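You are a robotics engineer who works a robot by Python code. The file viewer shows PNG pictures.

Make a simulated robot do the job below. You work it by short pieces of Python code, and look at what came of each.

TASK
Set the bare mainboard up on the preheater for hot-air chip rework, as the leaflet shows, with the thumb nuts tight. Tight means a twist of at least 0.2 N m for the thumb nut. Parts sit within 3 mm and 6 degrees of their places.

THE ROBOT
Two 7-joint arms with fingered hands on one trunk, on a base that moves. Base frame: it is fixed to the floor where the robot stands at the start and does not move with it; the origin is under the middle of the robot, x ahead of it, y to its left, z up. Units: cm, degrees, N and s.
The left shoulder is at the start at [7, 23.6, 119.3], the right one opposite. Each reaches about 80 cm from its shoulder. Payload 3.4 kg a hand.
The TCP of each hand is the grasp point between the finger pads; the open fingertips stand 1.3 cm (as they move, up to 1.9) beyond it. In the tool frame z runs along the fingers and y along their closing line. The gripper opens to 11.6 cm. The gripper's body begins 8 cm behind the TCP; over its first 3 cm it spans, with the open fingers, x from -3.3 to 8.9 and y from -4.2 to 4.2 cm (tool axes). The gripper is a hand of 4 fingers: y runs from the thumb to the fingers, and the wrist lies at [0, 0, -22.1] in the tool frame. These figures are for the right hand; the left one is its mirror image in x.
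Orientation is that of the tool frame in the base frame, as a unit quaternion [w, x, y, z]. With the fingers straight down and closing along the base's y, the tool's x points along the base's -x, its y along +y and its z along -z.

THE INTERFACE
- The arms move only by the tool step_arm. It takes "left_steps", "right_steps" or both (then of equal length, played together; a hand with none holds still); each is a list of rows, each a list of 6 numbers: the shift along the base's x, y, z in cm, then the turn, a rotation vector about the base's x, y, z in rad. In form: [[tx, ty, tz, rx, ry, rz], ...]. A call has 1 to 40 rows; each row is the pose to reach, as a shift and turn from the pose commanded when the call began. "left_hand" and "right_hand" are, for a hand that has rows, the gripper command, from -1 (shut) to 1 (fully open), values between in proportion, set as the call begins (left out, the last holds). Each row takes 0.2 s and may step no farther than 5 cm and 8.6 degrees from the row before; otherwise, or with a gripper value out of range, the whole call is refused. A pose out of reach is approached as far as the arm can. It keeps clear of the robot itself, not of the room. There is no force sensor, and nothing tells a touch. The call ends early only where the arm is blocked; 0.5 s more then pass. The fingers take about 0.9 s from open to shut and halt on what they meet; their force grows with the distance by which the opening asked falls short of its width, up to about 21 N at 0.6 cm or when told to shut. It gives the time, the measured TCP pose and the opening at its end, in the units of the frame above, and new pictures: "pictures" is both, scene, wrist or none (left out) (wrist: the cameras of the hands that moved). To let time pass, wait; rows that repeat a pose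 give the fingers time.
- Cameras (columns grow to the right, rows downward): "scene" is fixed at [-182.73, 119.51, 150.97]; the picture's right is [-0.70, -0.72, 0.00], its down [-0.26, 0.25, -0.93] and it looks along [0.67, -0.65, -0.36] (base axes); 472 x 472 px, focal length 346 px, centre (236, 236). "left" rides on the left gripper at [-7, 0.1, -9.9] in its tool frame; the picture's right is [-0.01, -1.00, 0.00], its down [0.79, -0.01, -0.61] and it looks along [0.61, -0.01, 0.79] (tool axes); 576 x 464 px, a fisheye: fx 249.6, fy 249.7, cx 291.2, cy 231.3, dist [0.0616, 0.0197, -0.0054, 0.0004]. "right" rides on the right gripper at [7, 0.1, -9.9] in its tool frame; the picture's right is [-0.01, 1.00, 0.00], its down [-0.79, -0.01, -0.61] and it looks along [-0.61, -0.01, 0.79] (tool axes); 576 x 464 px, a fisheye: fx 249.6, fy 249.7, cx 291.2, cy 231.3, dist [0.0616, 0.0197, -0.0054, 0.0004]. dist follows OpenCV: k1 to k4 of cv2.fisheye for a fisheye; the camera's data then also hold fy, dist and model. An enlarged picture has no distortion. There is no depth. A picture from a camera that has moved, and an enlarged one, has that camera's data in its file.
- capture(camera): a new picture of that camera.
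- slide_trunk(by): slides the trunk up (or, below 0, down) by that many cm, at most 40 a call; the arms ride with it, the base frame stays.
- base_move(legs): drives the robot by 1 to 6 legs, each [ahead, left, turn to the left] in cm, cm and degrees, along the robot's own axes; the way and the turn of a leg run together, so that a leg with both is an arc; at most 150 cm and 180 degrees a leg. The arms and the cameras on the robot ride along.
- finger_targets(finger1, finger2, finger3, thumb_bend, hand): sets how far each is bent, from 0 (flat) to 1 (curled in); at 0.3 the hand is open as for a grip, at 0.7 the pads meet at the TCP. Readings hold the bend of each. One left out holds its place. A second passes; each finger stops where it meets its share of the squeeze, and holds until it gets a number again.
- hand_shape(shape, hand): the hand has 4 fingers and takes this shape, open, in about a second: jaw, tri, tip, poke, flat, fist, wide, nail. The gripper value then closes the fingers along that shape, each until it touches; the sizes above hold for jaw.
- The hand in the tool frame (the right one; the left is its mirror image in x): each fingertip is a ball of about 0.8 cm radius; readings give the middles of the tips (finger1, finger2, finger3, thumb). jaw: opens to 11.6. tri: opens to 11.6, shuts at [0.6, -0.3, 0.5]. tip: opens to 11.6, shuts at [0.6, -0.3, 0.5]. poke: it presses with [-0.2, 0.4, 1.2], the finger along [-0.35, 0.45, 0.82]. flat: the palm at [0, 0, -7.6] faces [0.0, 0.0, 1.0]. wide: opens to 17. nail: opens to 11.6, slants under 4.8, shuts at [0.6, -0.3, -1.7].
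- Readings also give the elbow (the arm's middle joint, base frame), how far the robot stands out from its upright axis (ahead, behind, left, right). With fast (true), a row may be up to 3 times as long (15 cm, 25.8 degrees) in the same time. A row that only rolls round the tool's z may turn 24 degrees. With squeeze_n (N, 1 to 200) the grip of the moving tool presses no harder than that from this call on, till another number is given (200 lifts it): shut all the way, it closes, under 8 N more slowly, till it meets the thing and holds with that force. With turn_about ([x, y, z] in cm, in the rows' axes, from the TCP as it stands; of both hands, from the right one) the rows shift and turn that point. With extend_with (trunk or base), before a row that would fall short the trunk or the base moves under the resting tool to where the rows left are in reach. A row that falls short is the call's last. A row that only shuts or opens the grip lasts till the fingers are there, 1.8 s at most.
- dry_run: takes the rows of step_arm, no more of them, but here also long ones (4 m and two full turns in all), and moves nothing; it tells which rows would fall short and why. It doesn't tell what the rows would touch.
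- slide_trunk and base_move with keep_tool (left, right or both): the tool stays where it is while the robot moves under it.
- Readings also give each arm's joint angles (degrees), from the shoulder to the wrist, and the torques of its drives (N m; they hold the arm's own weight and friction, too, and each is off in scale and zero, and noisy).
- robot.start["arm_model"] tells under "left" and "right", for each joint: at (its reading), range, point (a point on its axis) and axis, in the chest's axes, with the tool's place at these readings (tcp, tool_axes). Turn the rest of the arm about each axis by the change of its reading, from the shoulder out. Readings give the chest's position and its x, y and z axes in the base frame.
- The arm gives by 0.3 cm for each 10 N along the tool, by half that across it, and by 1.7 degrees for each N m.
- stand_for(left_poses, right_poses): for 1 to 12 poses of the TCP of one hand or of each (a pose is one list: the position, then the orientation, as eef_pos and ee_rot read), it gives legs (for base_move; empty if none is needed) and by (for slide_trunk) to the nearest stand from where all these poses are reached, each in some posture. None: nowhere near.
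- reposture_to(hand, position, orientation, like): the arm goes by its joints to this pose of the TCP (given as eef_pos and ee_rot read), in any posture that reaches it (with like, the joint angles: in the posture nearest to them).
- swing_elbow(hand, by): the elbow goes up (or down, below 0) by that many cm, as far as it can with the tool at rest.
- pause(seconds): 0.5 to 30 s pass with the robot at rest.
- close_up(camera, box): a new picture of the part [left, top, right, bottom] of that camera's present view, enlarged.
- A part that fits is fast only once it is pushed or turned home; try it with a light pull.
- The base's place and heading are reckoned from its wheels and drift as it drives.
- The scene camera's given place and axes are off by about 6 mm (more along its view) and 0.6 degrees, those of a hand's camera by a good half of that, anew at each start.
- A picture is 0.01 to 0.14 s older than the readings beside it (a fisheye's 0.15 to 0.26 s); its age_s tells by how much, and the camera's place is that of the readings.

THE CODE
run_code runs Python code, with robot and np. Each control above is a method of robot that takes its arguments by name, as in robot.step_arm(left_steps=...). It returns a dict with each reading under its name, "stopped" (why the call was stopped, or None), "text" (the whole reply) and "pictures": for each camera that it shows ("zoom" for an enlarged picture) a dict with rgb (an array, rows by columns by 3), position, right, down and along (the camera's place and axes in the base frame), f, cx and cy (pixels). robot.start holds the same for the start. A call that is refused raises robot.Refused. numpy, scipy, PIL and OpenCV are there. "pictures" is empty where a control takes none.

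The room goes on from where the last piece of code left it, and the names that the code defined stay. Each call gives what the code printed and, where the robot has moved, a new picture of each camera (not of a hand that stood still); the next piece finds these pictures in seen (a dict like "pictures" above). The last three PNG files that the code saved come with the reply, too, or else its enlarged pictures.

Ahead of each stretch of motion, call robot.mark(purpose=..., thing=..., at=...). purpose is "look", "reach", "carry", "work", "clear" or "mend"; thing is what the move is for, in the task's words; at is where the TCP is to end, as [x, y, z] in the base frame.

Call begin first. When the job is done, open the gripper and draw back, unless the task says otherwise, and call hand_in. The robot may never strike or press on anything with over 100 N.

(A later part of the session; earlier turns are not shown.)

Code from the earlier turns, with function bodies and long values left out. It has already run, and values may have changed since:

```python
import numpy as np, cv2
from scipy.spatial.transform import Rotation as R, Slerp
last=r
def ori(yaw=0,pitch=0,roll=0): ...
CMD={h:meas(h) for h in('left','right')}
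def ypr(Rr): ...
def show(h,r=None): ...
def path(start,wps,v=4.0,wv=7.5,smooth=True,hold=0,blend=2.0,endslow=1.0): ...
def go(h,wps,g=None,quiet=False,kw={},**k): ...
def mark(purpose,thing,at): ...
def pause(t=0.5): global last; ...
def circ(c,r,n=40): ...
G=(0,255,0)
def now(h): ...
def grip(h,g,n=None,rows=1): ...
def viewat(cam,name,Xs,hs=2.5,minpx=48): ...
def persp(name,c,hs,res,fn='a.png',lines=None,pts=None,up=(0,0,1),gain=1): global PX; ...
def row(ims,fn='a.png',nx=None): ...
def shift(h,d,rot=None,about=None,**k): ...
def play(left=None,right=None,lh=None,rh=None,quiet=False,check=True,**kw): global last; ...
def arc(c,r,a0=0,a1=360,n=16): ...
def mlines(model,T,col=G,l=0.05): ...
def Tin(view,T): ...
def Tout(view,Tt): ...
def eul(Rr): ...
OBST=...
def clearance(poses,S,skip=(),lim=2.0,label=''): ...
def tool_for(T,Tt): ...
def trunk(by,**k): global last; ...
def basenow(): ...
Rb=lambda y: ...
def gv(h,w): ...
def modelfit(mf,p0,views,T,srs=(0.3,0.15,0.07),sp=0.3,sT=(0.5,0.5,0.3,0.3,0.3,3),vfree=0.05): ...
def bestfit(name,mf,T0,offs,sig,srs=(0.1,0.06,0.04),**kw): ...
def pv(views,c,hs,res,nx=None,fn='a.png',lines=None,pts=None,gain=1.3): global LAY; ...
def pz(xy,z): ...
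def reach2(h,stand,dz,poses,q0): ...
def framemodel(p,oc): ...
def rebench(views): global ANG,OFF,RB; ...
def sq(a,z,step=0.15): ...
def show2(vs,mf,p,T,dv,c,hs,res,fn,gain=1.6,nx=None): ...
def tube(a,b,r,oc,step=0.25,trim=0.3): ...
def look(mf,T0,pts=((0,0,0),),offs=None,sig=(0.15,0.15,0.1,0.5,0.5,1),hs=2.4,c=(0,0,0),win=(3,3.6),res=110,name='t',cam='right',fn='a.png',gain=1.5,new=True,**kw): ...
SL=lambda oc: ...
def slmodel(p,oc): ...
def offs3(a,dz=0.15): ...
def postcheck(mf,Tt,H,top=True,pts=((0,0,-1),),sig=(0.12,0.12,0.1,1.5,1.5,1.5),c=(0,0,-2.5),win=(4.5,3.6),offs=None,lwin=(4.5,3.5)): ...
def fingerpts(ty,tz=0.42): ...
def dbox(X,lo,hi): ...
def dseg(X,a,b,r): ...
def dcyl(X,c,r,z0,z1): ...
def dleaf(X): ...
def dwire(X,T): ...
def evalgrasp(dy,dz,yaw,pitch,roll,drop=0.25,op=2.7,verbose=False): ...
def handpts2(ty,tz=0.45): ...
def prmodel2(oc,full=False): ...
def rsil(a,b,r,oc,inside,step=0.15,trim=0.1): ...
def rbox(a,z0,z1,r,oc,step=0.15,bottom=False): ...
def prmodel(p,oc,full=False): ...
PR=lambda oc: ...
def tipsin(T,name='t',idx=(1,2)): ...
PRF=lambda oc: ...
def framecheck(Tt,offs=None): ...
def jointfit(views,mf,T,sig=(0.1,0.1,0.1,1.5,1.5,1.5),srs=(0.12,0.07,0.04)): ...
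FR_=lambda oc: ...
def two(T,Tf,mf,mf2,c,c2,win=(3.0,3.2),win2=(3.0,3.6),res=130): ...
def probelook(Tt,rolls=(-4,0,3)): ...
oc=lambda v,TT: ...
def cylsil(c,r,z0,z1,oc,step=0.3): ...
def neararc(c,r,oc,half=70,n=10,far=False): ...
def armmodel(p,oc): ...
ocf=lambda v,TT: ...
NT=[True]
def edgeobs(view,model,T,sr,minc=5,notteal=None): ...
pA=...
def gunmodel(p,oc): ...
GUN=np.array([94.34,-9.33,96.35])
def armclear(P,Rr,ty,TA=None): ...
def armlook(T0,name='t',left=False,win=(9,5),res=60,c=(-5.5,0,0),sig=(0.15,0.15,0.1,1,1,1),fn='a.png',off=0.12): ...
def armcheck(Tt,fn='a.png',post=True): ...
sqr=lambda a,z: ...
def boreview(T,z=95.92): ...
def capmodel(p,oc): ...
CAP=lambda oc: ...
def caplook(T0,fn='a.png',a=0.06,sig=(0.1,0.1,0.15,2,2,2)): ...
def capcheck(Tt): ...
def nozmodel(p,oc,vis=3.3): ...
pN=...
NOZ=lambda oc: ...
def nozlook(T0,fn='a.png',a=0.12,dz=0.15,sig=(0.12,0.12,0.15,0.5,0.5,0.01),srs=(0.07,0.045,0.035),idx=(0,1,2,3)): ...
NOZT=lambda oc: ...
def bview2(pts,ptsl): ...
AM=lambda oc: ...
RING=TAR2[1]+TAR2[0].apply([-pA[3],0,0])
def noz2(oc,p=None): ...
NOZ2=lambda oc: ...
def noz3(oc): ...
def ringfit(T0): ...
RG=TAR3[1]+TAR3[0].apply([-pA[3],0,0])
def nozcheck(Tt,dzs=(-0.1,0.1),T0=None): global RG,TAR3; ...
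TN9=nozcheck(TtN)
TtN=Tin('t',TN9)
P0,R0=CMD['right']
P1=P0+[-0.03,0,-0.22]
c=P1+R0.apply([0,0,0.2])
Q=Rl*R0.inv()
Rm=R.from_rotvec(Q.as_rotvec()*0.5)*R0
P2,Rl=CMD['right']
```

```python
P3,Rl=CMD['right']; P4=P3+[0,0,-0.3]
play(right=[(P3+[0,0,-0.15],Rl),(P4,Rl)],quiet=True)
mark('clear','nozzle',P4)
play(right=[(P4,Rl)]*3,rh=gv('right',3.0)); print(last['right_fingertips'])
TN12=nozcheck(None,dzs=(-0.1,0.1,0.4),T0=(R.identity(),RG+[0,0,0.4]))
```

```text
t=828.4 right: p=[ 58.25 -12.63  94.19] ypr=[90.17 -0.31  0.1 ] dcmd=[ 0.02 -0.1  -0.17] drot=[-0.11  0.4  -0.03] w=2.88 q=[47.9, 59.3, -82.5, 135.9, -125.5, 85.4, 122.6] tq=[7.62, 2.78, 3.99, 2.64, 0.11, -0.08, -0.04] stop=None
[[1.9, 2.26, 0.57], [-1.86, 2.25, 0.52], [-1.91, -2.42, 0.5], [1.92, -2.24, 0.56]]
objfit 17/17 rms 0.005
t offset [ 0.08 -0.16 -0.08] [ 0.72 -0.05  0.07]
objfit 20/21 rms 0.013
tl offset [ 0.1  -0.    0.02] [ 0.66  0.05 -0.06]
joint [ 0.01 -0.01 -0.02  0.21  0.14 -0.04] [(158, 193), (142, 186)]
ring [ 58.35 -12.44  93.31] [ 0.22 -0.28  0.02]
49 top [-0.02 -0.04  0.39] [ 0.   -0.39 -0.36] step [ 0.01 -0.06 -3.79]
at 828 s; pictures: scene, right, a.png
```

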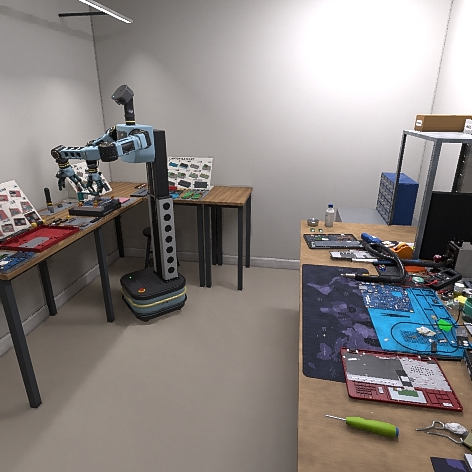

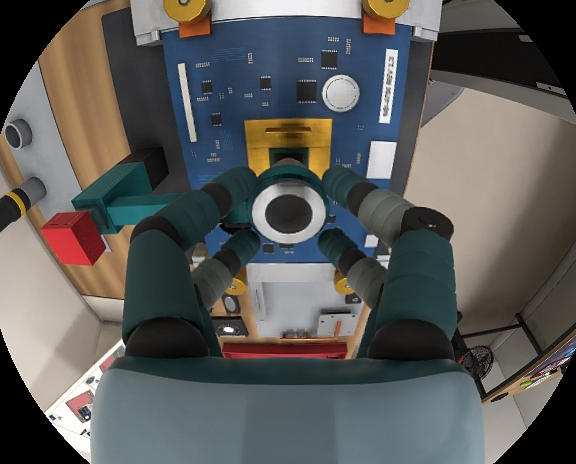

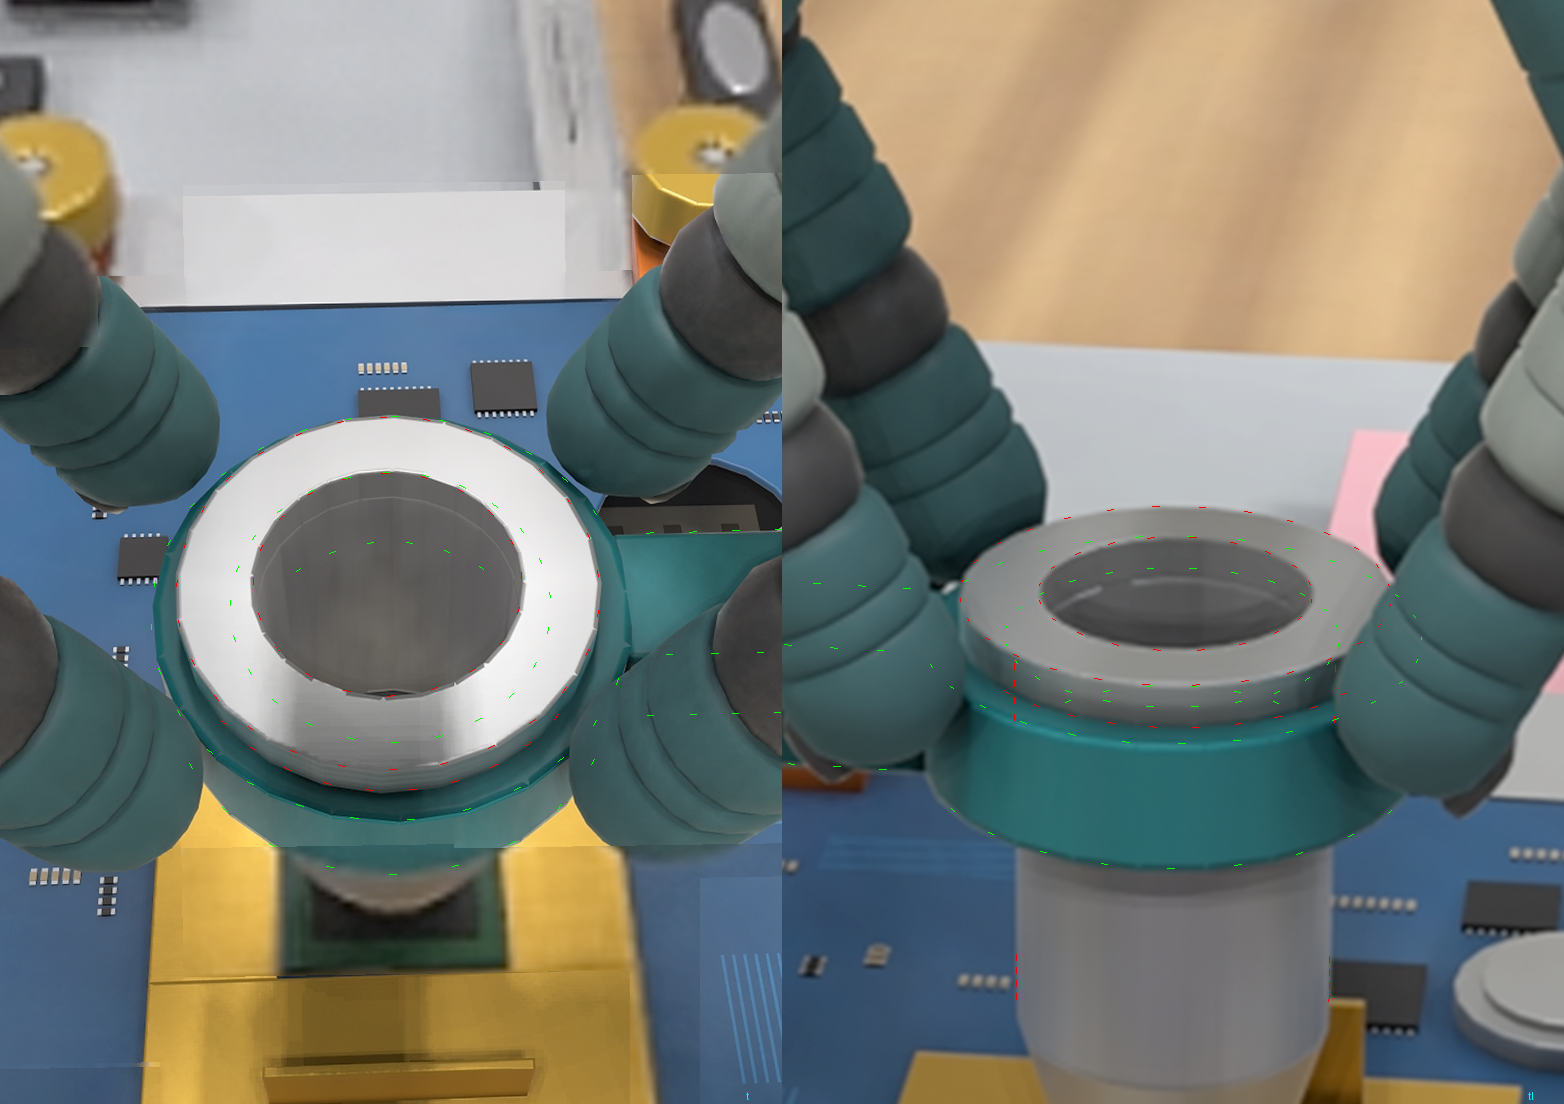

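```python
TNR=TN12; MOUTH=np.array([58.34,-12.46,93.70])
def gunmodel(p,oc,low=False):
    r1,r2,rt,zs,zc1,zc2,zb,zy0,zy1=p[:9]
    m=arc([0,0,0],rt,0,360,14)+cylsil([0,0],r1,-zs-0.3,-zc1+0.3,oc,0.35)+cylsil([0,0],r2,-zc2-0.1,-zb+0.1,oc,0.25)
    m+=neararc([0,0,-zb],r2,oc,60,9)+neararc([0,0,-zy0],r2+0.02,oc,65,10)+neararc([0,0,-zy1],r2+0.02,oc,65,10)+neararc([0,0,-zs],r1,oc,50,6)
    return m
pG=np.array([1.62,1.85,0.87,1.28,9.4,10.1,12.6,11.15,11.9])
TG0=(R.identity(),GUN.copy())
pG,TG0,dv=modelfit(gunmodel,pG,['R28','L19','R3','R30'],TG0,srs=(0.2,0.12,0.07,0.04),sp=0.15,sT=(0.2,0.2,0.1,0.5,0.5,0.01))
pv(['R28','L19','R3','R30'],[94.34,-9.33,88.5],(9,3.2),62,nx=4,lines=lambda v:mlines(gunmodel(pG,ocf(v,TG0)),TG0,col=(255,0,0)))
reach2('right',basenow(),0,[('up',np.array([58.5,-12.5,97.3]),ori(90)),('mid',np.array([63,-12,99.5]),ori(90)),('hover',np.array([94.34,-9.33,99.3]),ori(90)),('pick',np.array([94.34,-9.33,90.7]),ori(90))],last['right_joint angles'])
```

```text
p [ 1.59  1.78  0.9   1.17  9.4  10.1  12.89 10.97 11.79] T [94.34 -9.3  96.33] [-0.    0.03 -0.06] inl [(89, 106), (79, 90), (89, 108), (41, 48)] dv [[0.01, 0.02, -0.02], [-0.05, -0.03, -0.02], [0.06, -0.0, 0.06], [-0.02, 0.01, -0.03]]
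Traceback (most recent call last):
  File "code349", line 11, in <module>
    reach2('right',basenow(),0,[('up',np.array([58.5,-12.5,97.3]),ori(90)),('mid',np.array([63,-12,99.5]),ori(90)),('hover',np.array([94.34,-9.33,99.3]),ori(90)),('pick',np.array([94.34,-9.33,90.7]),ori(90))],last['right_joint angles'])
    ~~~~~~^^^^^^^^^^^^^^^^^^^^^^^^^^^^^^^^^^^^^^^^^^^^^^^^^^^^^^^^^^^^^^^^^^^^^^^^^^^^^^^^^^^^^^^^^^^^^^^^^^^^^^^^^^^^^^^^^^^^^^^^^^^^^^^^^^^^^^^^^^^^^^^^^^^^^^^^^^^^^^^^^^^^^^^^^^^^^^^^^^^^^^^^^^^^^^^^^^^^^^^^^^^^^^^^^^^^^^^^^^^^^^^^^^
  File "code263", line 7, in reach2
    (pp,RR),=asif([(p,Rr)],stand,dz); q,e=ik(h,pp,RR,q,co,CA); print('  ',lab,np.round(q).astype(int).tolist(),round(e,2))
                                          ~~^^^^^^^^^^^^^^^^^
  File "code18", line 27, in ik
    pt=CA.T@(np.asarray(p,float)-co); At=CA.T@Rr.as_matrix(); rg=np.array(AM[h]['range']); q0=np.array(q0,float)
                                                                          ~~^^^
TypeError: 'function' object is not subscriptable
at 828 s; pictures: a.png
```

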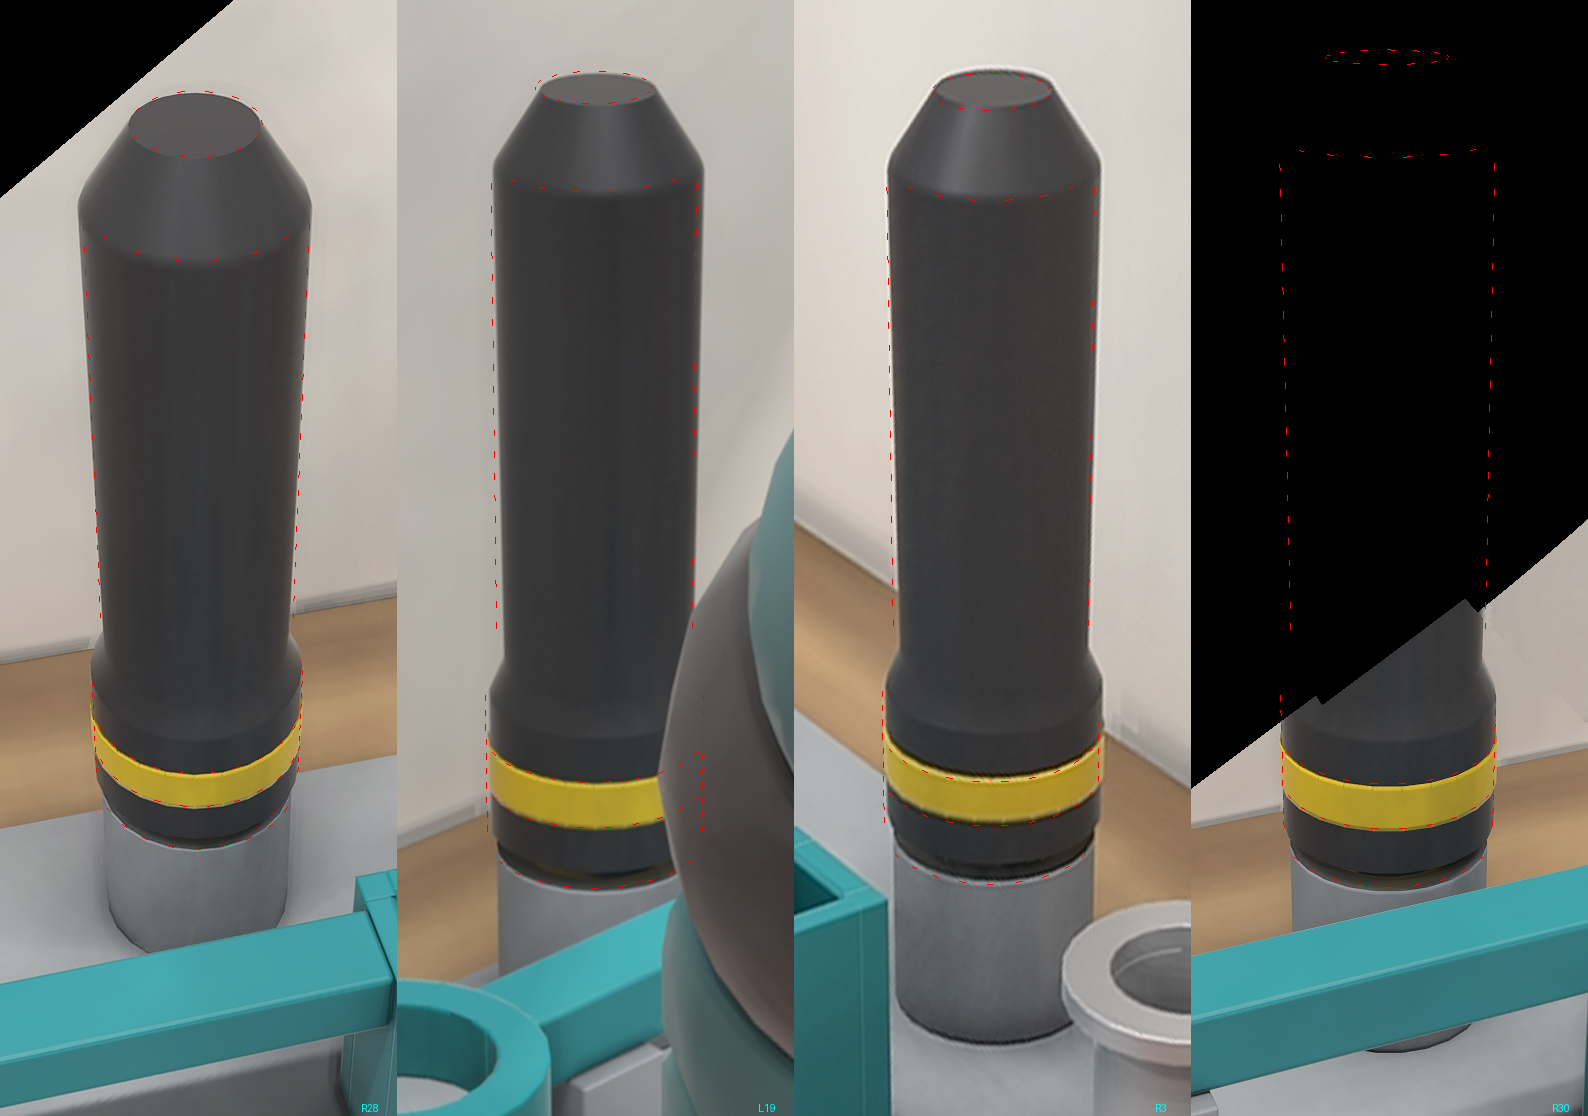

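```python
ARMM=lambda oc:armmodel(pA,oc); AM=robot.start['arm_model']
def ringfit(T0):
    NT[0]=False
    try: T=jointfit(['t','tl'],ARMM,T0,sig=(0.04,0.04,0.04,0.5,0.5,0.8),srs=(0.12,0.07,0.04))
    finally: NT[0]=True
    print('ring',T[1]+T[0].apply([-pA[3],0,0]),eul(T[0])); return T
def conesil(r0,z0,r1,z1,oc,n=12,t0=0.05,t1=0.95):
    out=[]; D=np.hypot(*oc[:2]); a=np.arctan2(oc[1],oc[0]); k=(r1-r0)/(z1-z0); c=np.clip((r0+k*(oc[2]-z0))/D,-0.95,0.95); b=np.arccos(c)
    for s in(-1,1):
        e=np.array([np.cos(a+s*b),np.sin(a+s*b),0]); A=e*r0+[0,0,z0]; B=e*r1+[0,0,z1]; t=(B-A)/np.linalg.norm(B-A)
        out+=[(A+(B-A)*f,t) for f in np.linspace(t0,t1,n)]
    return out
def gunmodel(p,oc):
    r1,r1b,r2,rt,zs,zb,zy0,zy1=p[:8]
    m=arc([0,0,0],rt,0,360,14)+conesil(r1,-zs,r1b,-9.3,oc,22)+cylsil([0,0],r2,-10.2,-12.4,oc,0.3)+conesil(rt,0,r1,-zs,oc,4,0.2,0.7)
    m+=neararc([0,0,-zy0],r2+0.02,oc,65,10)+neararc([0,0,-zy1],r2+0.02,oc,65,10)
    return m
pG=np.array([1.68,1.5,1.77,0.9,1.2,12.6,10.97,11.79])
pG,TG0,dv=modelfit(gunmodel,pG,['R28','L19','R3','R30'],(R.identity(),np.array([94.33,-9.33,96.33])),srs=(0.12,0.07,0.04),sp=0.1,sT=(0.2,0.2,0.1,0.5,0.5,0.01))
reach2('right',basenow(),0,[('up',np.array([58.5,-12.5,97.3]),ori(90)),('mid',np.array([63,-12,99.5]),ori(90)),('hover',np.array([94.34,-9.33,99.3]),ori(90)),('pick',np.array([94.34,-9.33,90.7]),ori(90))],last['right_joint angles'])
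pv(['R28','R3'],[102,-9,80.3],(3,8),45,nx=2)
print(pz((360,135),80.05),pz((1080,135),80.05))
```

```text
p [ 1.64  1.54  1.79  0.89  1.21 12.6  10.97 11.78] T [94.33 -9.3  96.33] [-0.    0.01 -0.06] inl [(97, 99), (87, 87), (99, 100), (32, 33)] dv [[0.01, 0.03, -0.01], [-0.04, -0.04, -0.02], [0.05, -0.0, 0.06], [-0.02, 0.02, -0.03]]
   up [51, 60, -79, 138, -120, 88, 123] 0.0
   mid [54, 65, -75, 135, -113, 88, 115] 0.0
   hover [67, 49, -69, 59, -104, 85, 55] 0.0
   pick [61, 41, -71, 47, -105, 75, 50] 0.0
[102.25  -9.05  80.05] [102.27  -8.7   80.05]
at 828 s; pictures: a.png
```

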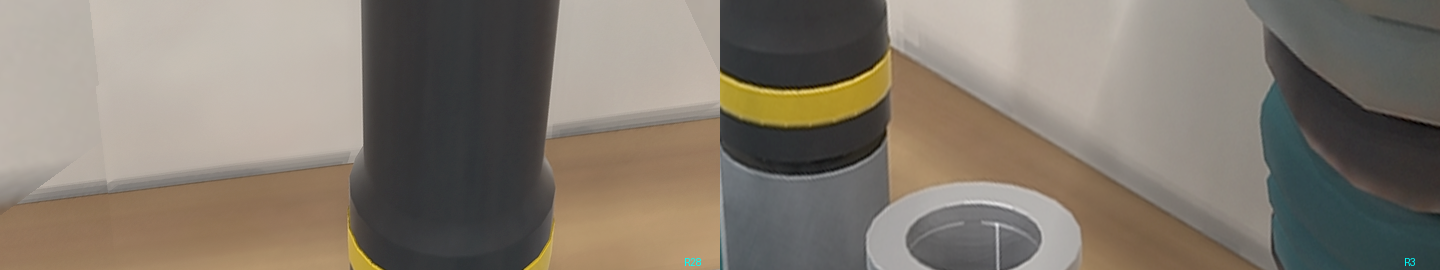

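```python
TG0=(R.identity(),np.array([94.33,-9.31,96.33])); GUNM=lambda oc:gunmodel(pG,oc)
OBST['nozR']=([56.45,-14.35,88.3],[60.25,-10.55,93.72])
P0,R0=CMD['right']; RGn=ori(90)
wps=[(P0+[0,0,3.0],R0),(np.array([63,-12,99.7]),RGn),(np.array([72,-11,100.8]),RGn),(np.array([89,-9.5,100.6]),RGn),(np.array([94.25,-9.25,99.2]),RGn)]
ps=path(CMD['right'],wps,v=3.6,blend=1.5)
S=handpts2([2.6,2.6,-2.6,-2.6]); clearance(ps,S,lim=2.5)
PGg=TG0[1]+[0,0,-5.6]
mark('reach','hot-air gun',PGg)
play(right=ps,rh=gv('right',3.7))
def gunlook(T0,fn='a.png',a=0.12,dz=0.15,sig=(0.12,0.12,0.15,0.5,0.5,0.01),srs=(0.1,0.06,0.04),mf=None):
    mf=mf or GUNM
    viewat('right','t',[T0[1]+T0[0].apply([0,0,-z]) for z in(0,3,7,11,15)],hs=2.6,minpx=30)
    T,m=bestfit('t',mf,T0,[[x,y,z] for x in(-a,a) for y in(-a,0,a) for z in(-dz,0,dz)],sig,srs=srs); tipsin(T,idx=(0,1,2,3))
    if fn: persp('t',T[1]-[0,0,4.5],(6.5,5),70,fn=fn,gain=1.3,lines=mlines(m,T,col=(255,0,0),l=0.05))
    return T
TG1=gunlook(TG0); print(TG1[1]-TG0[1])
```

```text
clearances (cm,row): {'armB': (0.75, 0), 'armR': (0.54, 0), 'nozR': (0.34, 0), 'gun': (1.52, 12), 'wall': (1.94, 13)}
t=831.6 right: p=[94.35 -9.43 99.14] ypr=[90.22 -0.1   0.2 ] dcmd=[ 0.1  -0.18 -0.06] drot=[-0.11  0.2   0.22] w=3.63 q=[67.6, 49.8, -70.0, 61.1, -103.6, 85.4, 55.1] tq=[13.15, 3.37, 4.89, 1.23, 0.0, -0.13, -0.04] stop=None
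fit score 82 / 100 [94.52 -9.35 96.25] [-0.   -0.37  0.1 ] in tool [ 0.08 -0.2   2.88]
tips in part frame [[-2.89, -1.85, 2.42], [-2.88, 1.96, 2.35], [2.45, 2.02, 2.34], [2.58, -1.89, 2.38]]
[ 0.19 -0.04 -0.08]
at 832 s; pictures: scene, right, a.png
```

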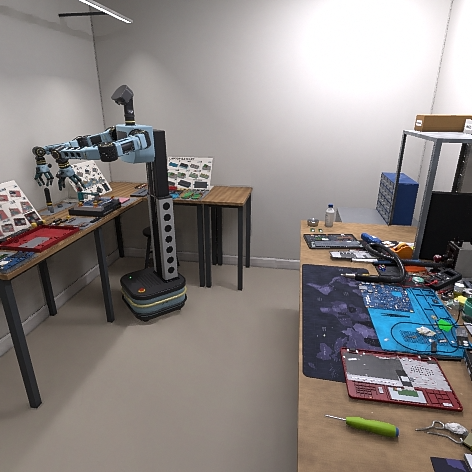

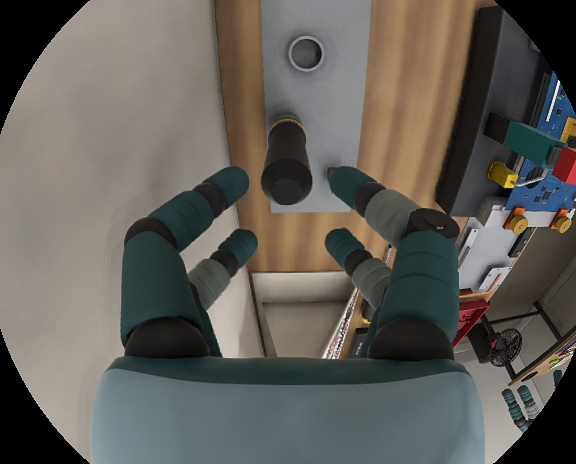

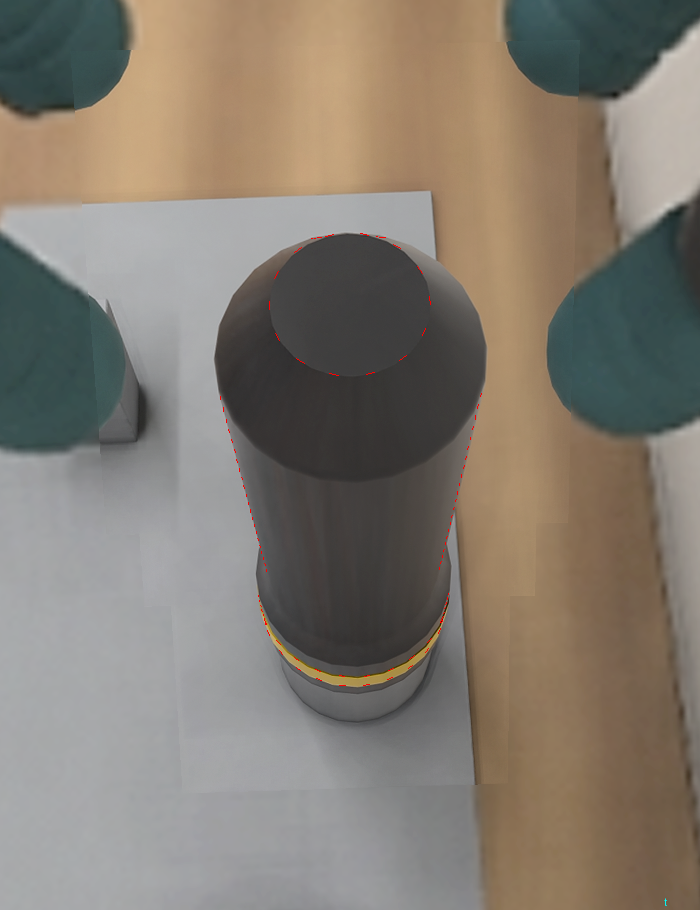

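```python
go('right',[shift('right',[0.17,-0.05,-2]),shift('right',[0.17,-0.05,-7.9])],v=2.0,blend=0.5)
TG2=gunlook(TG1,a=0.08,dz=0.12); print(TG2[1]-TG1[1])
```

```text
t=834.1 right: p=[94.54 -9.46 91.29] ypr=[90.33 -0.1   0.2 ] dcmd=[ 0.12 -0.16 -0.01] drot=[-0.11  0.2   0.33] w=3.63 q=[61.7, 43.3, -71.5, 49.5, -104.6, 75.7, 50.5] tq=[13.97, 4.17, 4.33, 1.05, 0.03, -0.06, -0.08] stop=None
fit score 75 / 100 [94.47 -9.41 96.42] [-0.   -0.05  0.24] in tool [ 0.14  0.22 -5.19]
tips in part frame [[-2.5, -1.82, -5.67], [-2.48, 1.98, -5.75], [2.85, 2.04, -5.72], [2.97, -1.87, -5.67]]
[-0.05 -0.06  0.17]
at 834 s; pictures: scene, right, a.png
```

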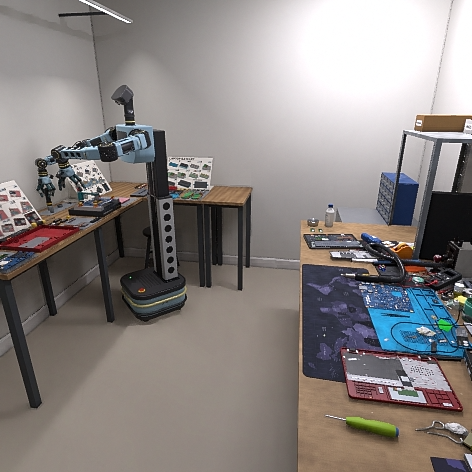

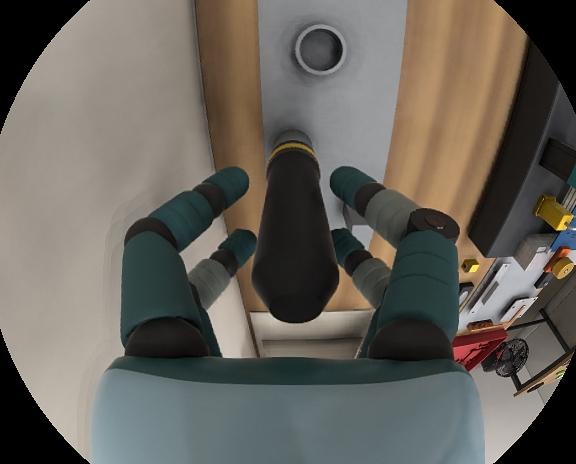

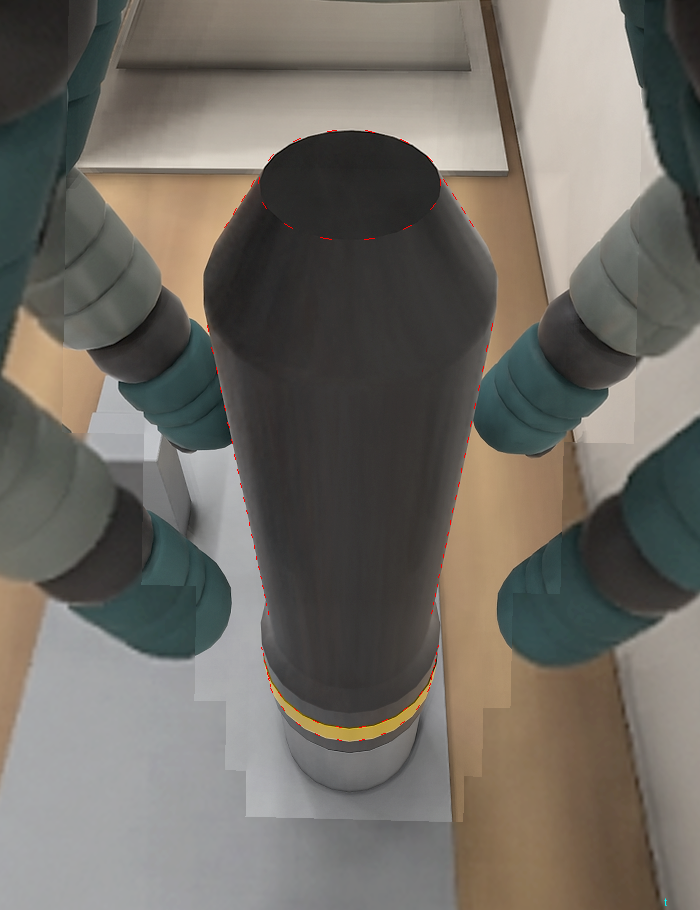

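```python
P0,R0=CMD['right']; P1=P0+[-0.17,-0.06,0]
play(right=[(P1,R0),(P1,R0)],quiet=True)
grip('right',-1,10); pause(0.7); print(last['right_fingertips'])
TG3=gunlook(TG2,a=0.08,dz=0.2,sig=(0.12,0.12,0.2,1.5,1.5,0.01),fn=None); TtG=Tin('t',TG3)
mark('carry','hot-air gun',MOUTH+[0,0,7.5])
go('right',[(P1+[0,0,1.5],R0)],v=0.7)
TG4=gunlook(Tout(now('right'),TtG),a=0.06,dz=0.15,sig=(0.12,0.12,0.2,1.5,1.5,0.01)); TtG=Tin('t',TG4); print(TtG[1],eul(TtG[0]),last['right_fingertips'])
```

```text
grip 0.78 [[1.88, 1.08, 0.45], [-1.94, 0.9, 0.42], [-1.91, -1.01, 0.36], [1.87, -1.08, 0.39]] [0.68, 0.69, 0.69, 0.67] None
[[1.9, 1.0, 0.43], [-1.94, 0.9, 0.42], [-1.91, -1.01, 0.36], [1.91, -1.1, 0.38]]
fit score 69 / 100 [94.5  -9.44 96.43] [-0.    0.29  0.25] in tool [ 0.13 -0.07 -5.23]
tips in part frame [[-1.04, -1.8, -5.66], [-0.94, 2.04, -5.67], [0.97, 2.01, -5.6], [1.06, -1.81, -5.6]]
t=838.3 right: p=[94.33 -9.48 92.69] ypr=[90.33 -0.1   0.2 ] dcmd=[ 0.08 -0.12 -0.11] drot=[-0.11  0.2   0.33] w=0.91 q=[62.4, 45.6, -71.3, 53.8, -104.6, 77.6, 52.5] tq=[14.58, 4.15, 4.85, 0.89, 0.09, -0.02, -0.1] stop=None
fit score 65 / 100 [94.3  -9.35 97.93] [0.02 0.05 0.04] in tool [ 0.1  -0.04 -5.23]
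tips in part frame [[-1.04, -1.81, -5.65], [-0.94, 2.03, -5.65], [0.97, 2.0, -5.59], [1.06, -1.82, -5.6]]
[ 0.1  -0.04 -5.23] [ -89.93    0.   -179.89] [[1.9, 1.0, 0.43], [-1.94, 0.9, 0.42], [-1.91, -1.01, 0.36], [1.91, -1.1, 0.38]]
at 838 s; pictures: scene, right, a.png
```

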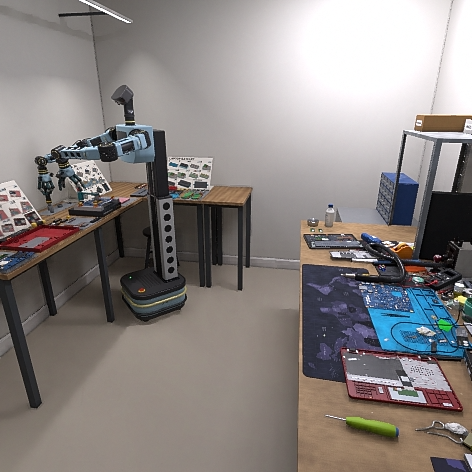

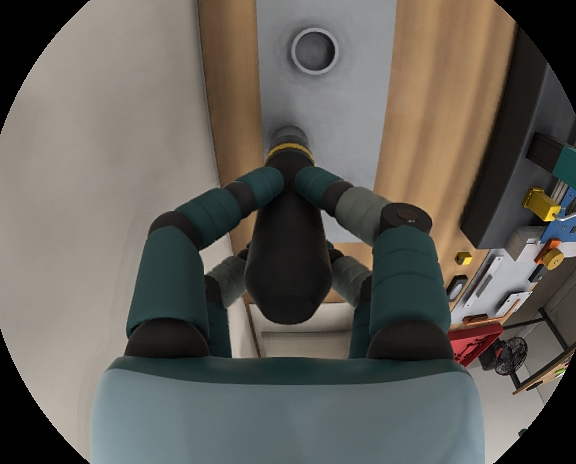

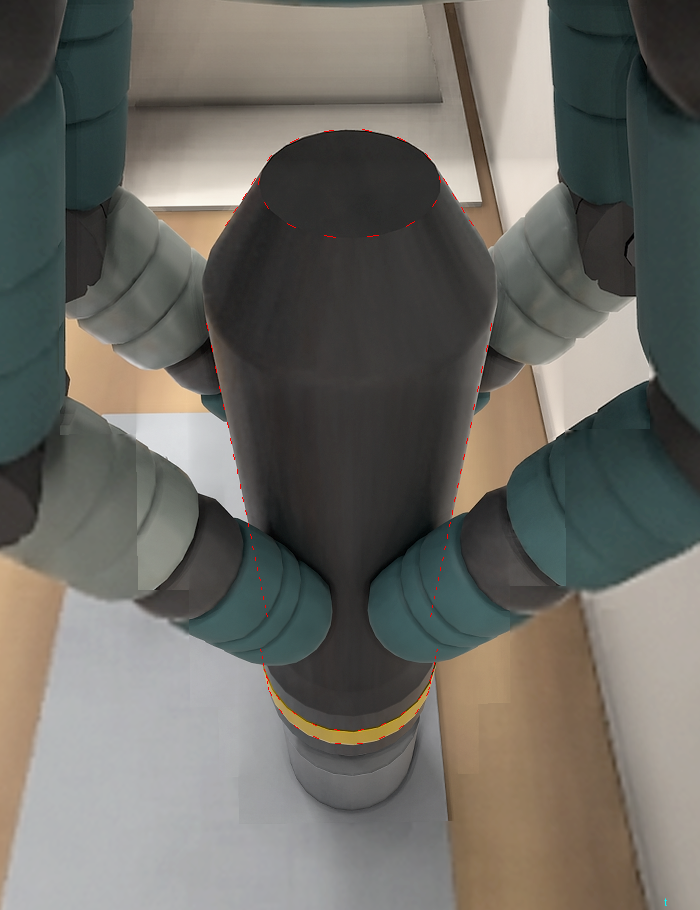

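```python
trunk(10,keep_tool='left'); show('right'); show('left')
TG5=gunlook(Tout(now('right'),TtG),a=0.06,dz=0.12,sig=(0.12,0.12,0.2,1.5,1.5,0.01),fn=None); TtG=Tin('t',TG5); print(TtG[1],eul(TtG[0]),last['right_fingertips'])
persp('t',TG5[1]-[0,0,13],(4,3.5),120,gain=1.4,lines=mlines(GUNM(ocf('t',TG5)),TG5,col=(255,0,0),l=0.05)+[(TG5[0].apply(circ([0,0,-16.1],1.1))+TG5[1],G)])
```

```text
[-92.0, 2.0] None
t=840.4 right: p=[ 94.28  -9.49 102.79] ypr=[90.33  0.05  0.15] dcmd=[ 0.03 -0.13 -0.01] drot=[0.05 0.15 0.33] w=0.91 q=[62.6, 45.6, -72.1, 53.8, -104.1, 77.2, 52.5] tq=[13.18, 3.34, 5.04, 1.07, 0.08, -0.16, -0.11] stop=None
t=840.4 left: p=[ 53.26  18.91 104.49] ypr=[ 91.04 -15.01   0.41] dcmd=[-0.   -0.23  0.01] drot=[0.06 0.13 0.01] w=11.58 q=[70.2, 28.0, -88.7, 77.7, -90.4, 77.5, 2.9] tq=[12.71, 1.59, 5.49, 1.66, 0.07, -0.05, -0.06] stop=None
fit score 64 / 100 [ 94.32  -9.55 107.9 ] [-0.01  0.09  0.16] in tool [ 0.12 -0.04 -5.24]
tips in part frame [[-1.04, -1.8, -5.67], [-0.94, 2.04, -5.67], [0.97, 2.01, -5.61], [1.06, -1.81, -5.62]]
[ 0.12 -0.04 -5.24] [ -89.93   -0.01 -179.79] [[1.9, 1.0, 0.43], [-1.94, 0.9, 0.42], [-1.91, -1.01, 0.36], [1.91, -1.1, 0.38]]
at 840 s; pictures: scene, right, a.png
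```

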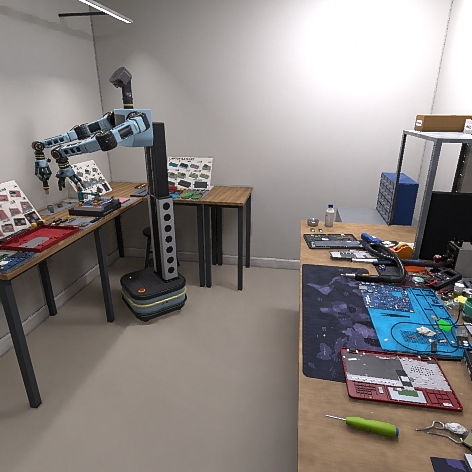

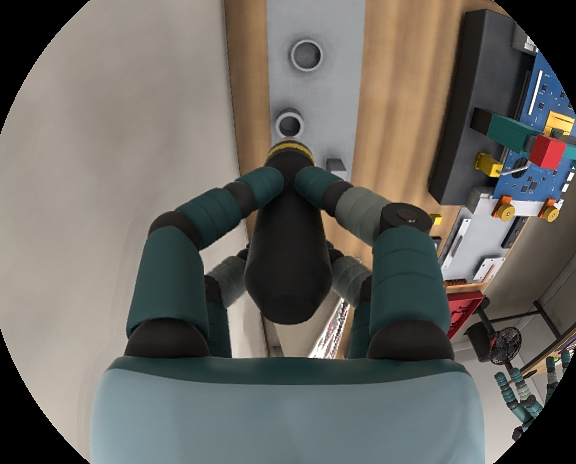

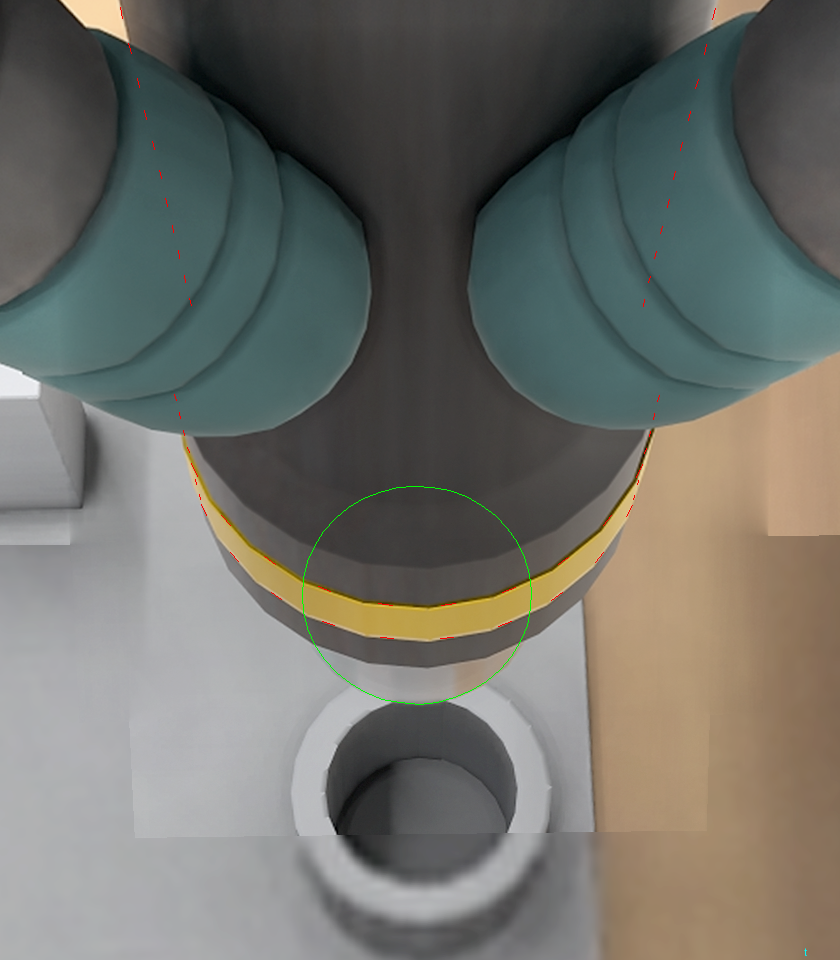

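```python
HG=16.12
Ph,Rh=tool_for((Rb(0),MOUTH+[0,0,0.85+HG]),TtG); print(Ph,ypr(Rh))
wps=[(np.array([86,-10,107.5]),Rh),(np.array([72,-11.3,109.6]),Rh),(np.array([63,-12.1,108.6]),Rh),(Ph+[0.5,0,1.0],Rh),(Ph,Rh)]
ps=path(CMD['right'],wps,v=3.0,blend=1.5,endslow=1.5)
GP=np.array([[0,0,-z,1.8] for z in np.linspace(1.5,11,8)]+[[0,0,-z,1.12] for z in(13,14,15)]+[[1.1*np.cos(a),1.1*np.sin(a),-HG,0.02] for a in np.linspace(0,6.28,9)]); GPt=np.c_[TtG[0].apply(GP[:,:3])+TtG[1],GP[:,3]]
OBST.pop('gun',None); clearance(ps,GPt,skip=('table',),lim=3)
play(right=ps)
T0=Tout(now('right'),TtG)
bview2([T0[1]-[0,0,z] for z in(0,4,8,12,16)]+[RING,RING+[3,0,0]],[T0[1]-[0,0,z] for z in(8,12,15.5)]+[RING,RING-[0,0,3],RING+[4,0,0]])
T0=Tout('t',TtG)
row([persp(v,MOUTH+[0,0,2.0],(5.2,3.6),105,fn=None,gain=1.3,lines=mlines(GUNM(ocf(v,T0)),T0,col=(255,0,0),l=0.03)+mlines(NOZ(ocf(v,TNR)),TNR,l=0.03)) for v in('t','tl')])
```

```text
[ 58.3  -12.36 105.43] [90.07 -0.21 -0.01]
 clearances (cm,row): {'post': (2.51, 9), 'capP': (2.16, 9), 'armB': (1.48, 15), 'armR': (1.13, 15), 'nozR': (0.81, 15)}
t=844.7 right: p=[ 58.25 -12.36 105.55] ypr=[90.33 -0.1   0.2 ] dcmd=[-0.04 -0.01  0.12] drot=[0.11 0.21 0.25] w=0.91 q=[49.6, 59.5, -81.7, 137.4, -123.4, 86.7, 123.2] tq=[6.86, 2.83, 4.94, 2.83, 0.06, -0.14, -0.21] stop=None
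objfit 20/20 rms 0.004
t offset [ 0.08 -0.1  -0.03] [ 0.67  0.   -0.01]
objfit 20/20 rms 0.013
tl offset [ 0.13 -0.17  0.08] [ 0.68 -0.01  0.07]
at 845 s; pictures: scene, right, a.png
```

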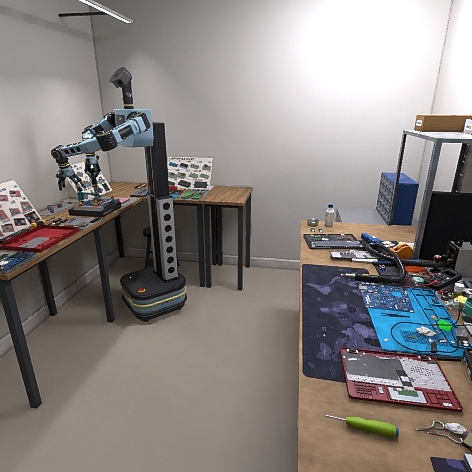

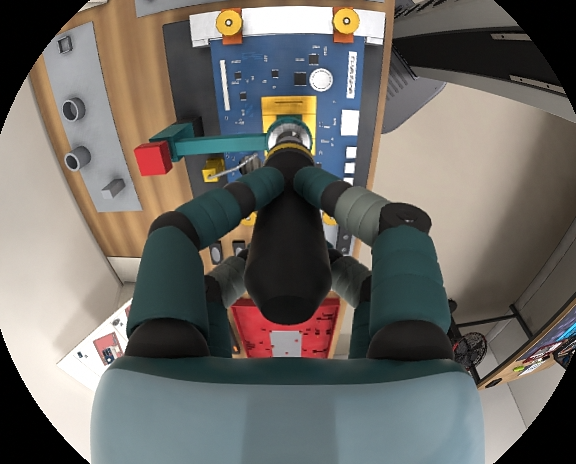

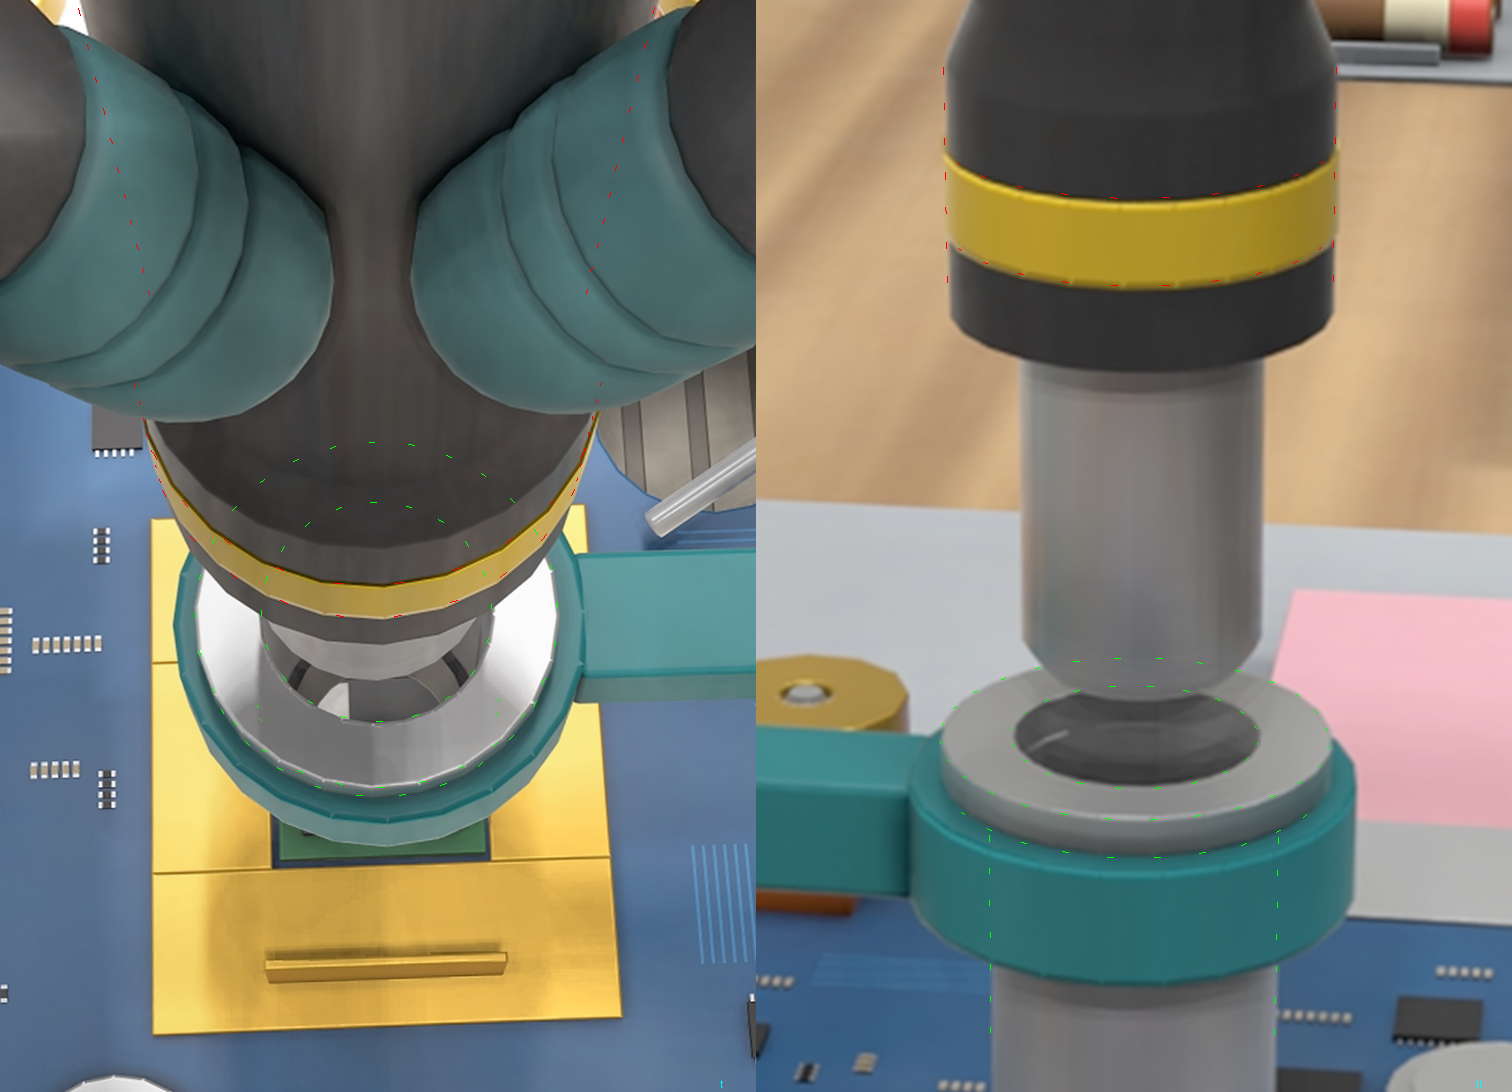

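```python
def gunlow(p,oc,hide=0):
    rb,zc,zt,rtip,r2,zb,zy0,zy1=p
    m=neararc([0,0,-zy0],r2+0.03,oc,65,12)+neararc([0,0,-zy1],r2+0.03,oc,65,12)+neararc([0,0,-zb],r2,oc,60,12)
    if abs(oc[2]+13)/np.hypot(*oc[:2])<0.9:
        m+=cylsil([0,0],r2,-10.2,-12.4,oc,0.25)+cylsil([0,0],rb,-13.1,-15.6+hide,oc,0.15)+conesil(pG[0],-pG[4],pG[1],-9.3,oc,8,0.72,0.98)
        if not hide: m+=neararc([0,0,-zt],rtip,oc,55,10)
    else:
        m+=arc([0,0,0],pG[3],0,360,14)+conesil(pG[0],-pG[4],pG[1],-9.3,oc,12,0.03,0.4)
        if not hide: m+=neararc([0,0,-zc],rb,oc,45,12)
    return m
pL,TG6,dv=modelfit(gunlow,[1.14,15.75,16.12,0.97,1.77,12.6,10.97,11.78],['t','tl'],T0,srs=(0.1,0.06,0.04),sp=0.07,sT=(0.1,0.1,0.1,0.7,0.7,0.01),vfree=0.015)
def mouthmodel(oc):
    rf,tf,rb,ri=pN; side=oc[2]/np.hypot(*oc[:2])<0.9
    m=neararc([0,0,0],rf,oc,115 if side else 95,20)+neararc([0,0,0],ri,oc,110 if side else 80,16)
    if side: m+=cylsil([0,0],rb,-2.2,-4.1,oc,0.2)+neararc([0,0,-tf],rf,oc,60,10)
    return m
TM=jointfit(['t','tl'],mouthmodel,(R.identity(),TNR[1]),sig=(0.08,0.08,0.05,0.5,0.5,0.01),srs=(0.08,0.05,0.035)); print('mouth',TM[1],eul(TM[0]))
for z in(0,12.6,pL[1],pL[2]): print(z,TG6[1]+TG6[0].apply([0,0,-z])-TM[1])
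row([persp(v,MOUTH+[0,0,1.2],(3.6,2.8),160,fn=None,gain=1.3,lines=mlines(gunlow(pL,ocf(v,TG6)),TG6,col=(255,0,0),l=0.03)+mlines(mouthmodel(ocf(v,TM)),TM,l=0.03)) for v in('t','tl')])
```

```text
p [ 1.14 15.81 16.16  0.97  1.78 12.58 10.97 11.78] T [ 58.29 -12.34 110.71] [-0.05  0.12 -0.26] inl [(80, 81), (107, 110)] dv [[0.01, 0.0, 0.0], [-0.01, 0.0, -0.0]]
joint [-0.01 -0.    0.01 -0.19 -0.35  0.  ] [(21, 25), (43, 49)]
mouth [ 58.32 -12.48  93.71] [ 0.   -0.35 -0.19]
0 [-0.03  0.14 17.  ]
12.6 [-0.06  0.08  4.4 ]
15.811457156378992 [-0.06  0.07  1.19]
16.156143409980125 [-0.06  0.07  0.84]
at 845 s; pictures: a.png
```

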